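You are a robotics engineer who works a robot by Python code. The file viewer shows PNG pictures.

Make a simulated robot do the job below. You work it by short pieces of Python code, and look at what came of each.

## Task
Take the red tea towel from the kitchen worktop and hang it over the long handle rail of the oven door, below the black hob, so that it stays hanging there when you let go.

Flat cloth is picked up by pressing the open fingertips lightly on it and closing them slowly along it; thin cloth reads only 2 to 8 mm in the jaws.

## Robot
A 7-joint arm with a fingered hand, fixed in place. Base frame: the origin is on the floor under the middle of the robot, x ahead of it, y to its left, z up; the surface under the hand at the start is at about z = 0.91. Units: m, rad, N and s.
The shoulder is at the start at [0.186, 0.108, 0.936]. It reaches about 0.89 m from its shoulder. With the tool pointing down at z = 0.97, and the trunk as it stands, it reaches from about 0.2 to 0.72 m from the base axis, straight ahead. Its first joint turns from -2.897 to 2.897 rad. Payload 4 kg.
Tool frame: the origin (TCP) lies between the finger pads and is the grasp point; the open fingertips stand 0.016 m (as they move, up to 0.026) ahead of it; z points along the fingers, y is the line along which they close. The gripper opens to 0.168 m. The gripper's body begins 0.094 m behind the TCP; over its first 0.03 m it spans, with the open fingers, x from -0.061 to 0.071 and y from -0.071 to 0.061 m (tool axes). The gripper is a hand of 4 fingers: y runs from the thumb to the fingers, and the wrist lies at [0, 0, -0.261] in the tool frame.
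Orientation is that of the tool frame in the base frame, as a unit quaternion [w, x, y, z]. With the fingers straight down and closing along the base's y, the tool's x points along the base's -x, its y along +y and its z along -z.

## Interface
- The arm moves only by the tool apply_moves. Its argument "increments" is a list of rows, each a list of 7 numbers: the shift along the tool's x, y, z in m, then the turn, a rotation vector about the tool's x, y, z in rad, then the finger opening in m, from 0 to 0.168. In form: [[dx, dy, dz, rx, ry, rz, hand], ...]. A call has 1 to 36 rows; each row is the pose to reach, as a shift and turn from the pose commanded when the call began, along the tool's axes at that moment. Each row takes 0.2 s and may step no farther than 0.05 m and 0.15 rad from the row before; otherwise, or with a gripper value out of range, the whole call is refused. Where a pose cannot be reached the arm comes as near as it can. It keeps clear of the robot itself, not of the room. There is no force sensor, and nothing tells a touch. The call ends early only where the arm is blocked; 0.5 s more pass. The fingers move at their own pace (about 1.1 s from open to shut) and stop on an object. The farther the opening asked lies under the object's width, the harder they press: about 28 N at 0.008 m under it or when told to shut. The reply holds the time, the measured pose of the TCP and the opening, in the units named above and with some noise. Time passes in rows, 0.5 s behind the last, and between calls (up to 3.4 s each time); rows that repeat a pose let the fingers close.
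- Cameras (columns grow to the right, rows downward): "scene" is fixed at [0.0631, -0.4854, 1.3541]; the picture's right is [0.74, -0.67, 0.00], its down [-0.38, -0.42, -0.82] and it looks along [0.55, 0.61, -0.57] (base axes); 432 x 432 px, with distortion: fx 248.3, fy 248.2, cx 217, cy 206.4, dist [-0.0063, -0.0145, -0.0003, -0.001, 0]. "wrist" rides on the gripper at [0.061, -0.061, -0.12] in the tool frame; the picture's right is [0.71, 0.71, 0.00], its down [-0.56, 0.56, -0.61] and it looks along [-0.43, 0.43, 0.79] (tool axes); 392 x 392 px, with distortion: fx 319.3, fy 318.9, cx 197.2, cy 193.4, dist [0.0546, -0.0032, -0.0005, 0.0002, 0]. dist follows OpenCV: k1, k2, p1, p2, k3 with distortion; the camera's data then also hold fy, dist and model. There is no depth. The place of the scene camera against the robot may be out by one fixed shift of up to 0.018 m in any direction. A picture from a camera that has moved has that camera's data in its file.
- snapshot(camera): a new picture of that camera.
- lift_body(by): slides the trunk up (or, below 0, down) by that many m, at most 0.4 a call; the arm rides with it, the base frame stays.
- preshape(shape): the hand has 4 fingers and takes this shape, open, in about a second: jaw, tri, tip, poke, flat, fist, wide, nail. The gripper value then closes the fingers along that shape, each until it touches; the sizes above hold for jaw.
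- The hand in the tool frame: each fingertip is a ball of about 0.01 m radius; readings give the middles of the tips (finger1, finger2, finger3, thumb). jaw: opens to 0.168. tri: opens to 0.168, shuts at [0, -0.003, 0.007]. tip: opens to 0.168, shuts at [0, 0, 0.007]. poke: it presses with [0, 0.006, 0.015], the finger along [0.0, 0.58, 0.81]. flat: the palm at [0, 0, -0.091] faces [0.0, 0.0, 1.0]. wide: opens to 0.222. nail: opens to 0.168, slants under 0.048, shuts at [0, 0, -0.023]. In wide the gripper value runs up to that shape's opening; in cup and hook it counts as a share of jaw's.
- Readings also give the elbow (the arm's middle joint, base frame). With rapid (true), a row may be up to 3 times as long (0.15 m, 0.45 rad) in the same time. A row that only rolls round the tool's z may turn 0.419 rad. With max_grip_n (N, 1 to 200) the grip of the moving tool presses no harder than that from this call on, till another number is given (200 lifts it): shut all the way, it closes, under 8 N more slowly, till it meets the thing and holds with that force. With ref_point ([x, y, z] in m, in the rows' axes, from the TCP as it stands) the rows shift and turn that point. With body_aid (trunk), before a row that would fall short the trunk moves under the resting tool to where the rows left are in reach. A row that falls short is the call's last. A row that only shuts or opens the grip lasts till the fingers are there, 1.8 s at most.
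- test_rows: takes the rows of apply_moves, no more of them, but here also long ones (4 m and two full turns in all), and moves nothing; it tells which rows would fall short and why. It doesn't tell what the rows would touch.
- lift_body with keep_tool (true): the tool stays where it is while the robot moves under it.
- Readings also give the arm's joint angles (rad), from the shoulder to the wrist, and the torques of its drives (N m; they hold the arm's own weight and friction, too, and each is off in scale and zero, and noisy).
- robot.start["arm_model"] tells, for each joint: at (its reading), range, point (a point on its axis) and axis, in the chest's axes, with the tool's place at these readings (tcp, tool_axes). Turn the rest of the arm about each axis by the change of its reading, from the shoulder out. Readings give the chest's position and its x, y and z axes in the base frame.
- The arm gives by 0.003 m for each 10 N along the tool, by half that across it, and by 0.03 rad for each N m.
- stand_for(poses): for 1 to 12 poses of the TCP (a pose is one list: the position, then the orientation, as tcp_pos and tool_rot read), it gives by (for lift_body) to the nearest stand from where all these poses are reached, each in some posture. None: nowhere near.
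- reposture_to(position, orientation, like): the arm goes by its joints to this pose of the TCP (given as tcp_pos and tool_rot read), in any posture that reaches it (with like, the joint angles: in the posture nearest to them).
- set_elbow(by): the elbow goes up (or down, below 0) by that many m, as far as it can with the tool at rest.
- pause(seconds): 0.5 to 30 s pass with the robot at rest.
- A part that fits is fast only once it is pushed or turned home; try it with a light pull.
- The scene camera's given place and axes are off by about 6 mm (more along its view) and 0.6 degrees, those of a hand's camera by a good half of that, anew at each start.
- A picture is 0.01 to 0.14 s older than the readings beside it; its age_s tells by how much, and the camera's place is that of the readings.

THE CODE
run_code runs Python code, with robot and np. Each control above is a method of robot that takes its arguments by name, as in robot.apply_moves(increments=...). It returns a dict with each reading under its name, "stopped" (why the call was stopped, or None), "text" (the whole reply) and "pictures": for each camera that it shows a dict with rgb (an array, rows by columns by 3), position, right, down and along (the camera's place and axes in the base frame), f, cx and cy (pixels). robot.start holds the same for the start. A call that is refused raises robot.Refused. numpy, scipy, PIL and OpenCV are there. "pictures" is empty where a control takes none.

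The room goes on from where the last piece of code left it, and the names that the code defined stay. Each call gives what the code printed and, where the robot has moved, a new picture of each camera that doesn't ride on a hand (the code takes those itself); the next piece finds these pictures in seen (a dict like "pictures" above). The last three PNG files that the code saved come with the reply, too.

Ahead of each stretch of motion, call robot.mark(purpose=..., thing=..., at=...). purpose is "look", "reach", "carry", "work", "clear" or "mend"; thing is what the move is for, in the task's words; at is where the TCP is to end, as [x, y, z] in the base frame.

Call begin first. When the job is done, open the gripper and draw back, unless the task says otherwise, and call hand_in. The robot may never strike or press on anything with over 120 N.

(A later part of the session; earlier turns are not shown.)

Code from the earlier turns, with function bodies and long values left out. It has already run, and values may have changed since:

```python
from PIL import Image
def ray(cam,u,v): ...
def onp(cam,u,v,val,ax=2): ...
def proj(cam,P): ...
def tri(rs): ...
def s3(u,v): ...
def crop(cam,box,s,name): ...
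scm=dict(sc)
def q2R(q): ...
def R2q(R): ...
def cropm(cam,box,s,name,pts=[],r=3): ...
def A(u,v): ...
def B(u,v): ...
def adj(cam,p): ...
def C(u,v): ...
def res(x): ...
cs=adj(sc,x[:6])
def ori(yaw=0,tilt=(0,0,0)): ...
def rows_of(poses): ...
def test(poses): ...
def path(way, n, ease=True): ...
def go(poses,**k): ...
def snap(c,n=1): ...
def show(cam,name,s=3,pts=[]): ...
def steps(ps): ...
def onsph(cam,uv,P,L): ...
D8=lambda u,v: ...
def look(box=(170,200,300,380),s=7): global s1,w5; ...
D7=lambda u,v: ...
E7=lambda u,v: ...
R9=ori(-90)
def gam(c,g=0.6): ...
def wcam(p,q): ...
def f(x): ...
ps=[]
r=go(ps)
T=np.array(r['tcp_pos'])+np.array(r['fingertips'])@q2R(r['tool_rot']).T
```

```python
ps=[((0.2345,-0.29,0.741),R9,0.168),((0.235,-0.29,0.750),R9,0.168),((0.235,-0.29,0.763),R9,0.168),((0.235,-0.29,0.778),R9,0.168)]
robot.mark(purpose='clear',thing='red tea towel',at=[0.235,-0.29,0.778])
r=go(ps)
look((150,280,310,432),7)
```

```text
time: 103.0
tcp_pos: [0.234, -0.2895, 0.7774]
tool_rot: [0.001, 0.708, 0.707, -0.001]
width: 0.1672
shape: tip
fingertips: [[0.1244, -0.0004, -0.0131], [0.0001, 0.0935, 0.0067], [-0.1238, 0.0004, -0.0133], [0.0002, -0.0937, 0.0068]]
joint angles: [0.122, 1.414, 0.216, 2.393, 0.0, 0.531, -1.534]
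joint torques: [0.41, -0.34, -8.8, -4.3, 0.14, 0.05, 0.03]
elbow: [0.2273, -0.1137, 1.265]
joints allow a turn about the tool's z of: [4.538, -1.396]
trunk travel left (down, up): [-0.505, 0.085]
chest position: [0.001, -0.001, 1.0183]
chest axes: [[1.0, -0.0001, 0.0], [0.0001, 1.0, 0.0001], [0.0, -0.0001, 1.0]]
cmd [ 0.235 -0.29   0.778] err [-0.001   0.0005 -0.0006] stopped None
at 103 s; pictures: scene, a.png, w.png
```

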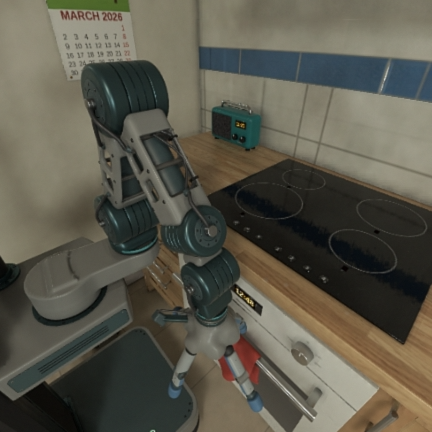

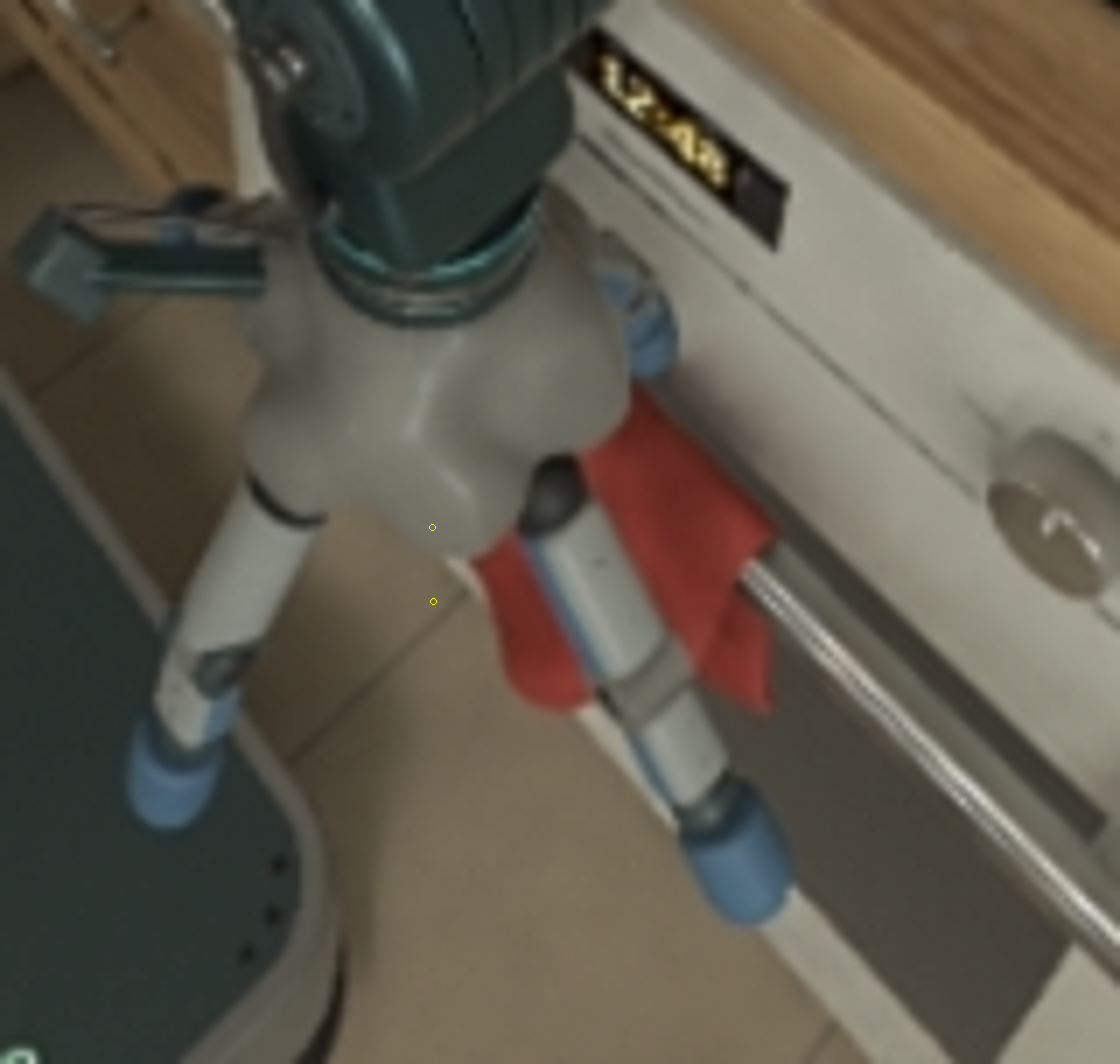

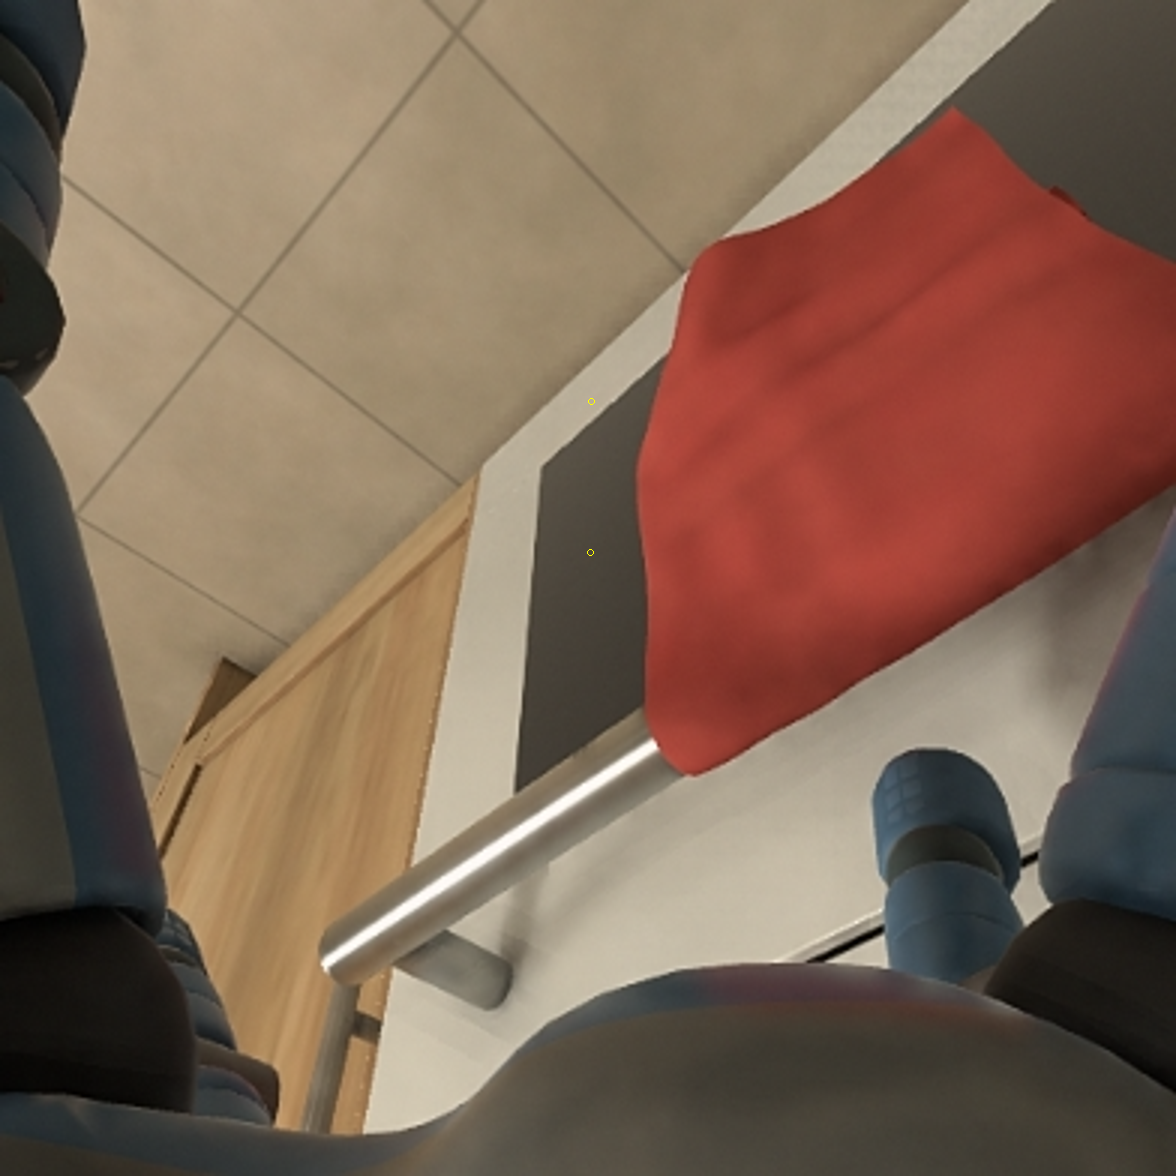

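```python
ps=path([((0.24,-0.29,0.90),R9,0.168),((0.26,-0.285,0.99),R9,0.168),((0.31,-0.27,1.07),R9,0.168)],11); print(steps(ps))
t=test(ps)
if 'every row is in reach' in t['text']:
    robot.mark(purpose='clear',thing='red tea towel',at=[0.31,-0.27,1.07])
    r=go(ps)
    sA=snap('scene',3); cropm(sA,(165,260,325,430),7,'a.png')
    w7=snap('wrist',1); show(w7,'w.png')
```

```text
(np.float64(0.03668645192266973), 0.0)
every row is in reach
fingertips at the last pose, as now bent (base frame): [[0.31, -0.146, 1.083], [0.403, -0.27, 1.063], [0.31, -0.394, 1.083], [0.216, -0.27, 1.063]]
time: 106.7
tcp_pos: [0.3107, -0.2702, 1.07]
tool_rot: [0.0, 0.708, 0.707, 0.0]
width: 0.1672
shape: tip
fingertips: [[0.1244, -0.0004, -0.0131], [0.0001, 0.0935, 0.0067], [-0.1238, 0.0004, -0.0133], [0.0002, -0.0937, 0.0068]]
joint angles: [0.038, 1.229, -0.166, 1.703, -0.01, 1.602, -1.255]
joint torques: [0.39, -0.48, -6.21, -6.5, 0.14, 0.1, 0.0]
elbow: [0.2251, -0.0003, 1.284]
joints allow a turn about the tool's z of: [4.363, -1.745]
trunk travel left (down, up): [-0.505, 0.085]
chest position: [-0.0013, 0.0008, 1.022]
chest axes: [[1.0, 0.0, 0.0], [0.0, 1.0, 0.0], [0.0, 0.0, 1.0]]
cmd [ 0.31 -0.27  1.07] err [ 0.0007 -0.0002  0.    ] stopped None
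at 107 s; pictures: scene, a.png, w.png
```

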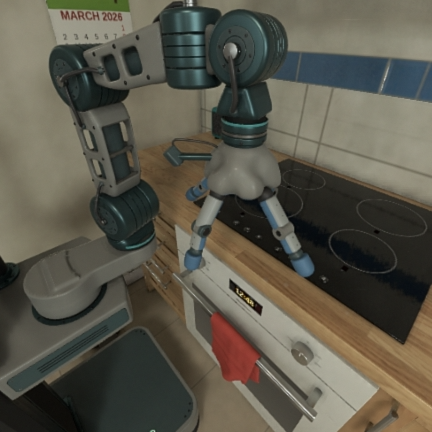

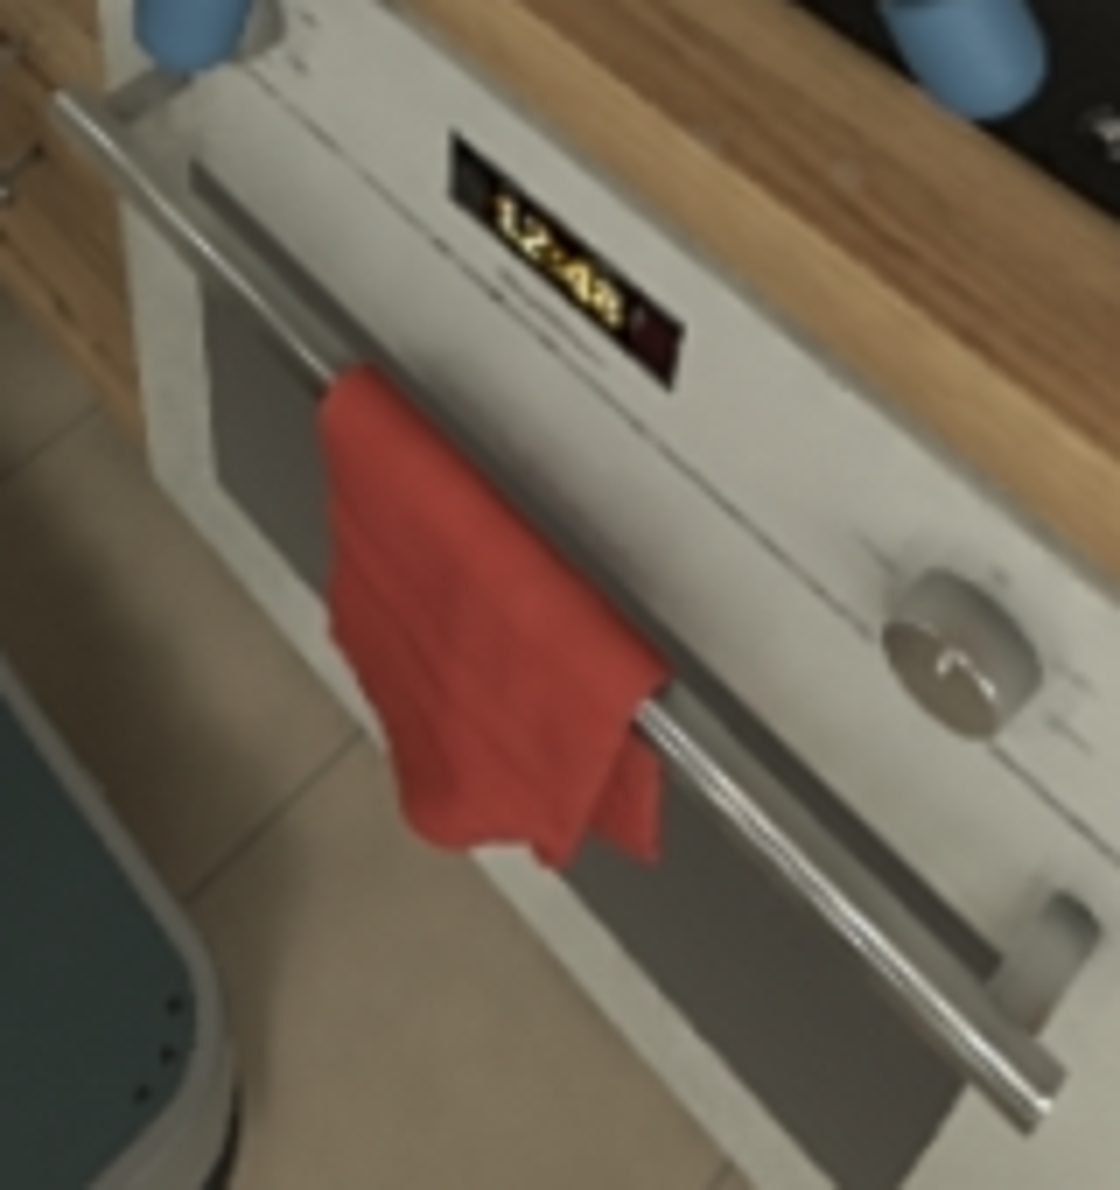

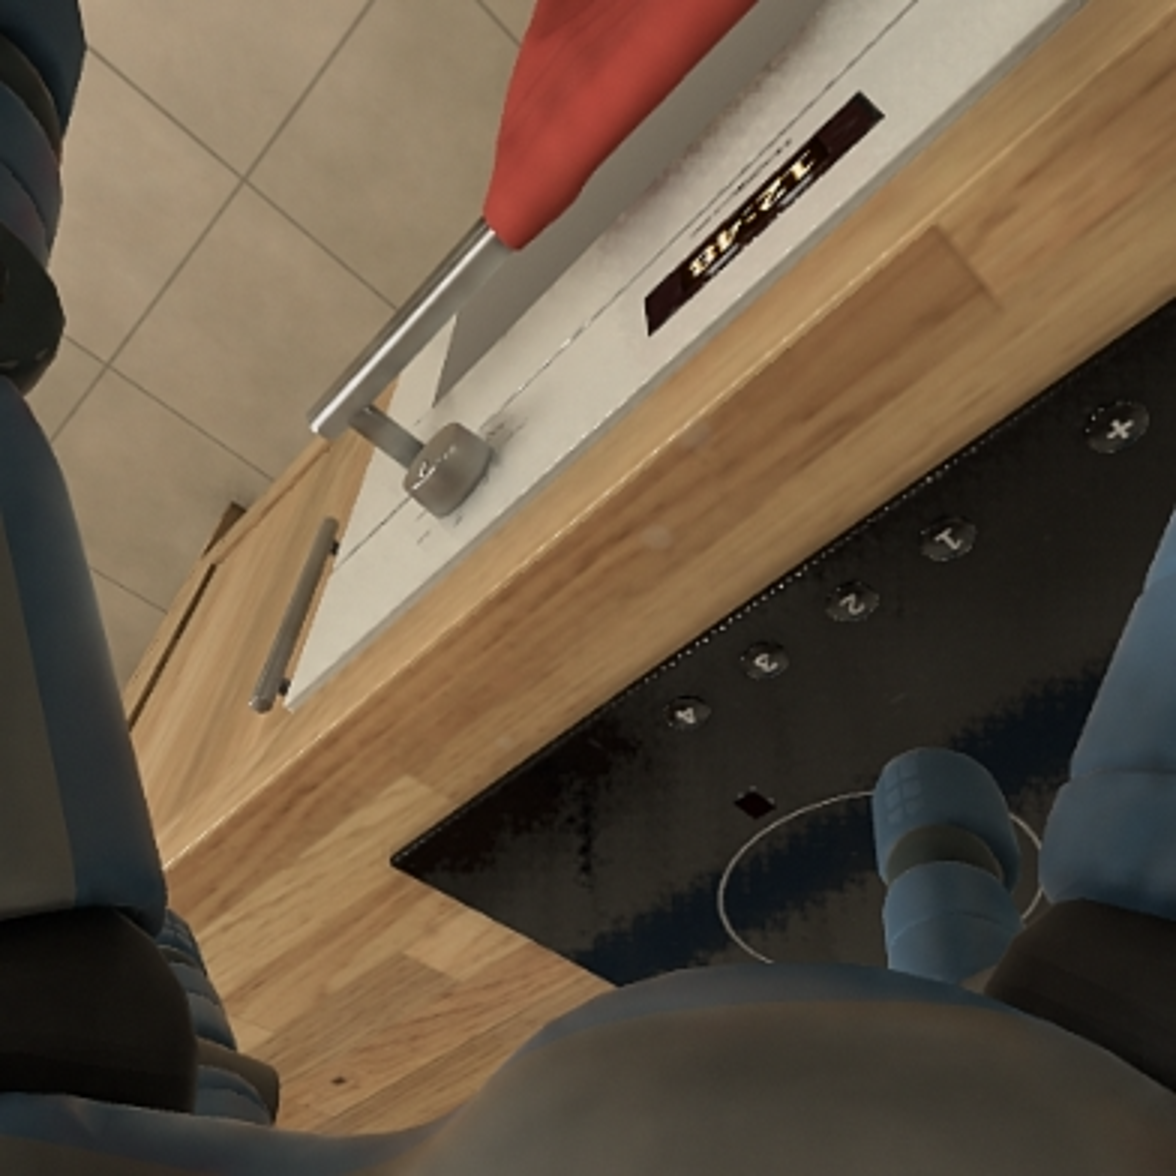

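```python
robot.pause(seconds=5)
sB=snap('scene',3); cropm(sB,(165,260,325,430),7,'a.png')
def mask(c):
    im=c['rgb'].astype(float); m=(im[...,0]>1.9*im[...,1])&(im[...,0]>60); m[:300]=False; return m
for c in (sA,sB):
    m=mask(c); v,u=np.nonzero(m); print(m.sum(),u.mean(),v.mean(),u.min(),u.max(),v.min(),v.max())
F=lambda u,v:(165+u/7-.5,260+v/7-.5)
print('front',onp(cs,*F(440,848),0.315,0),onp(cs,*F(560,868),0.318,0),'rear',onp(cs,*F(655,862),0.345,0))
W=Image.new('RGB',(1296,648)); W.paste(Image.fromarray(scm['rgb']).resize((648,648),Image.LANCZOS),(0,0)); W.paste(Image.fromarray(sB['rgb']).resize((648,648),Image.LANCZOS),(648,0)); W.save('b.png')
```

```text
2062 233.1474296799224 351.46799224054314 211 259 312 382
2062 233.12560620756548 351.4713870029098 211 259 313 382
front [ 0.315  -0.2689  0.4564] [ 0.318  -0.3294  0.5534] rear [ 0.345  -0.3543  0.5597]
at 112 s; pictures: scene, a.png, b.png
```

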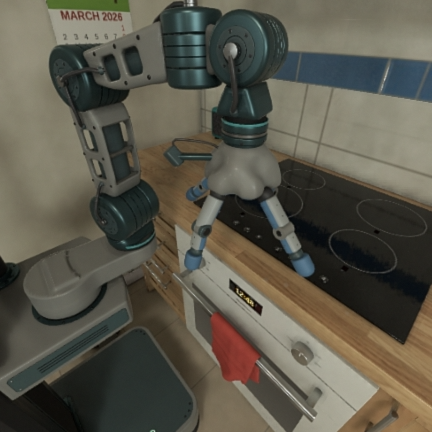

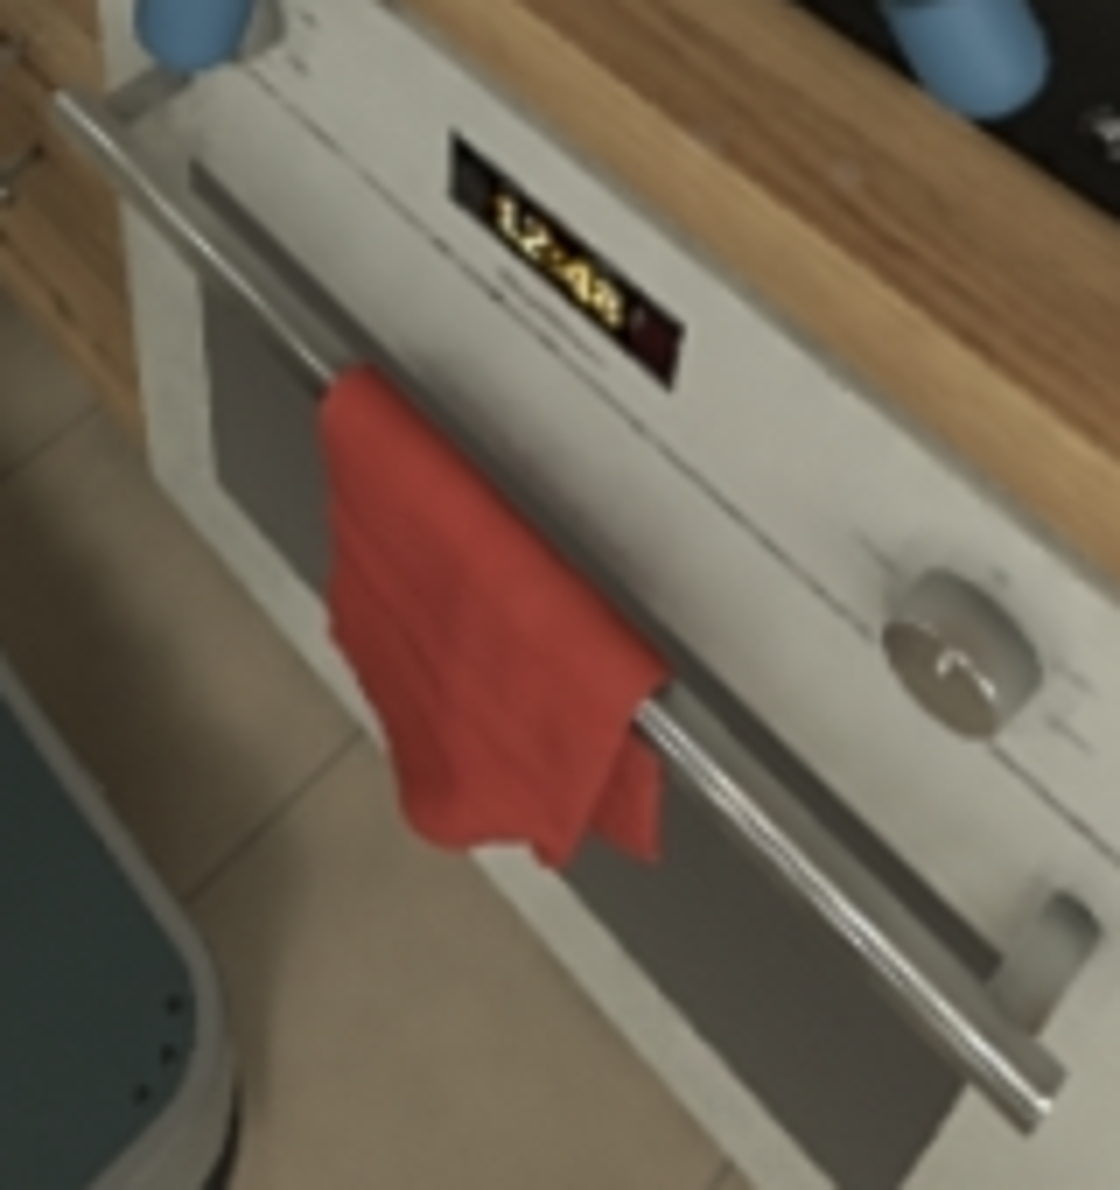

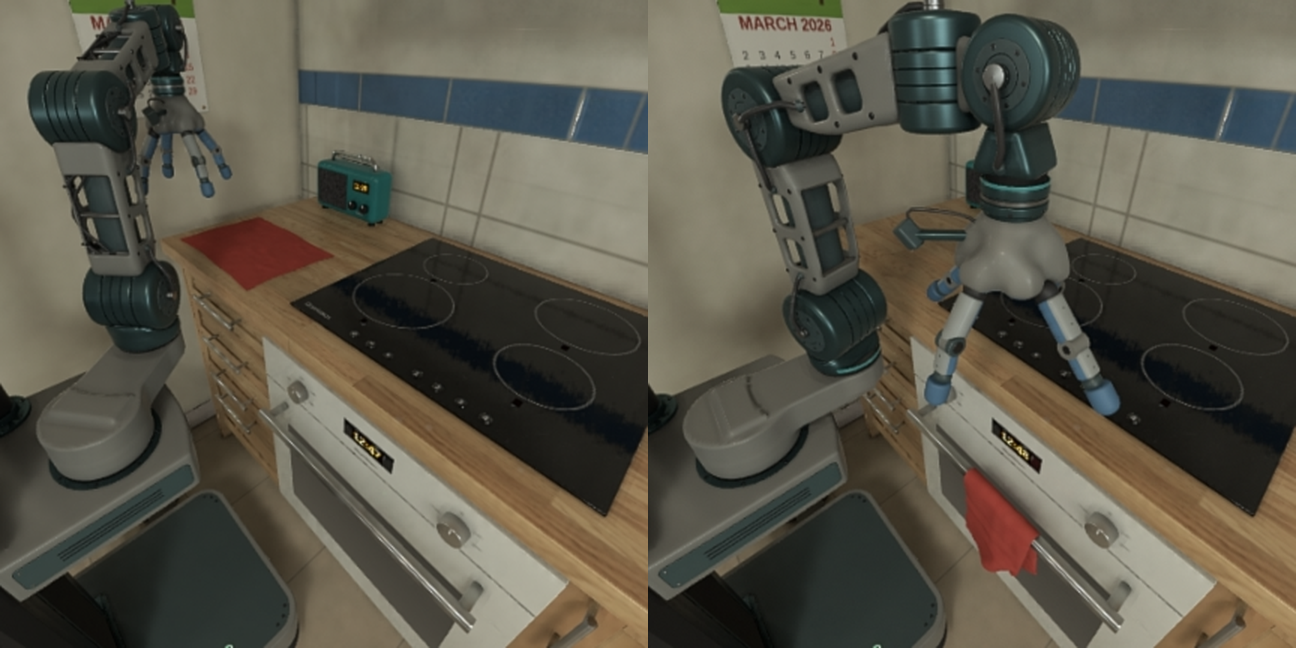

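Request:
hand_in()

```text
Handed in.
```

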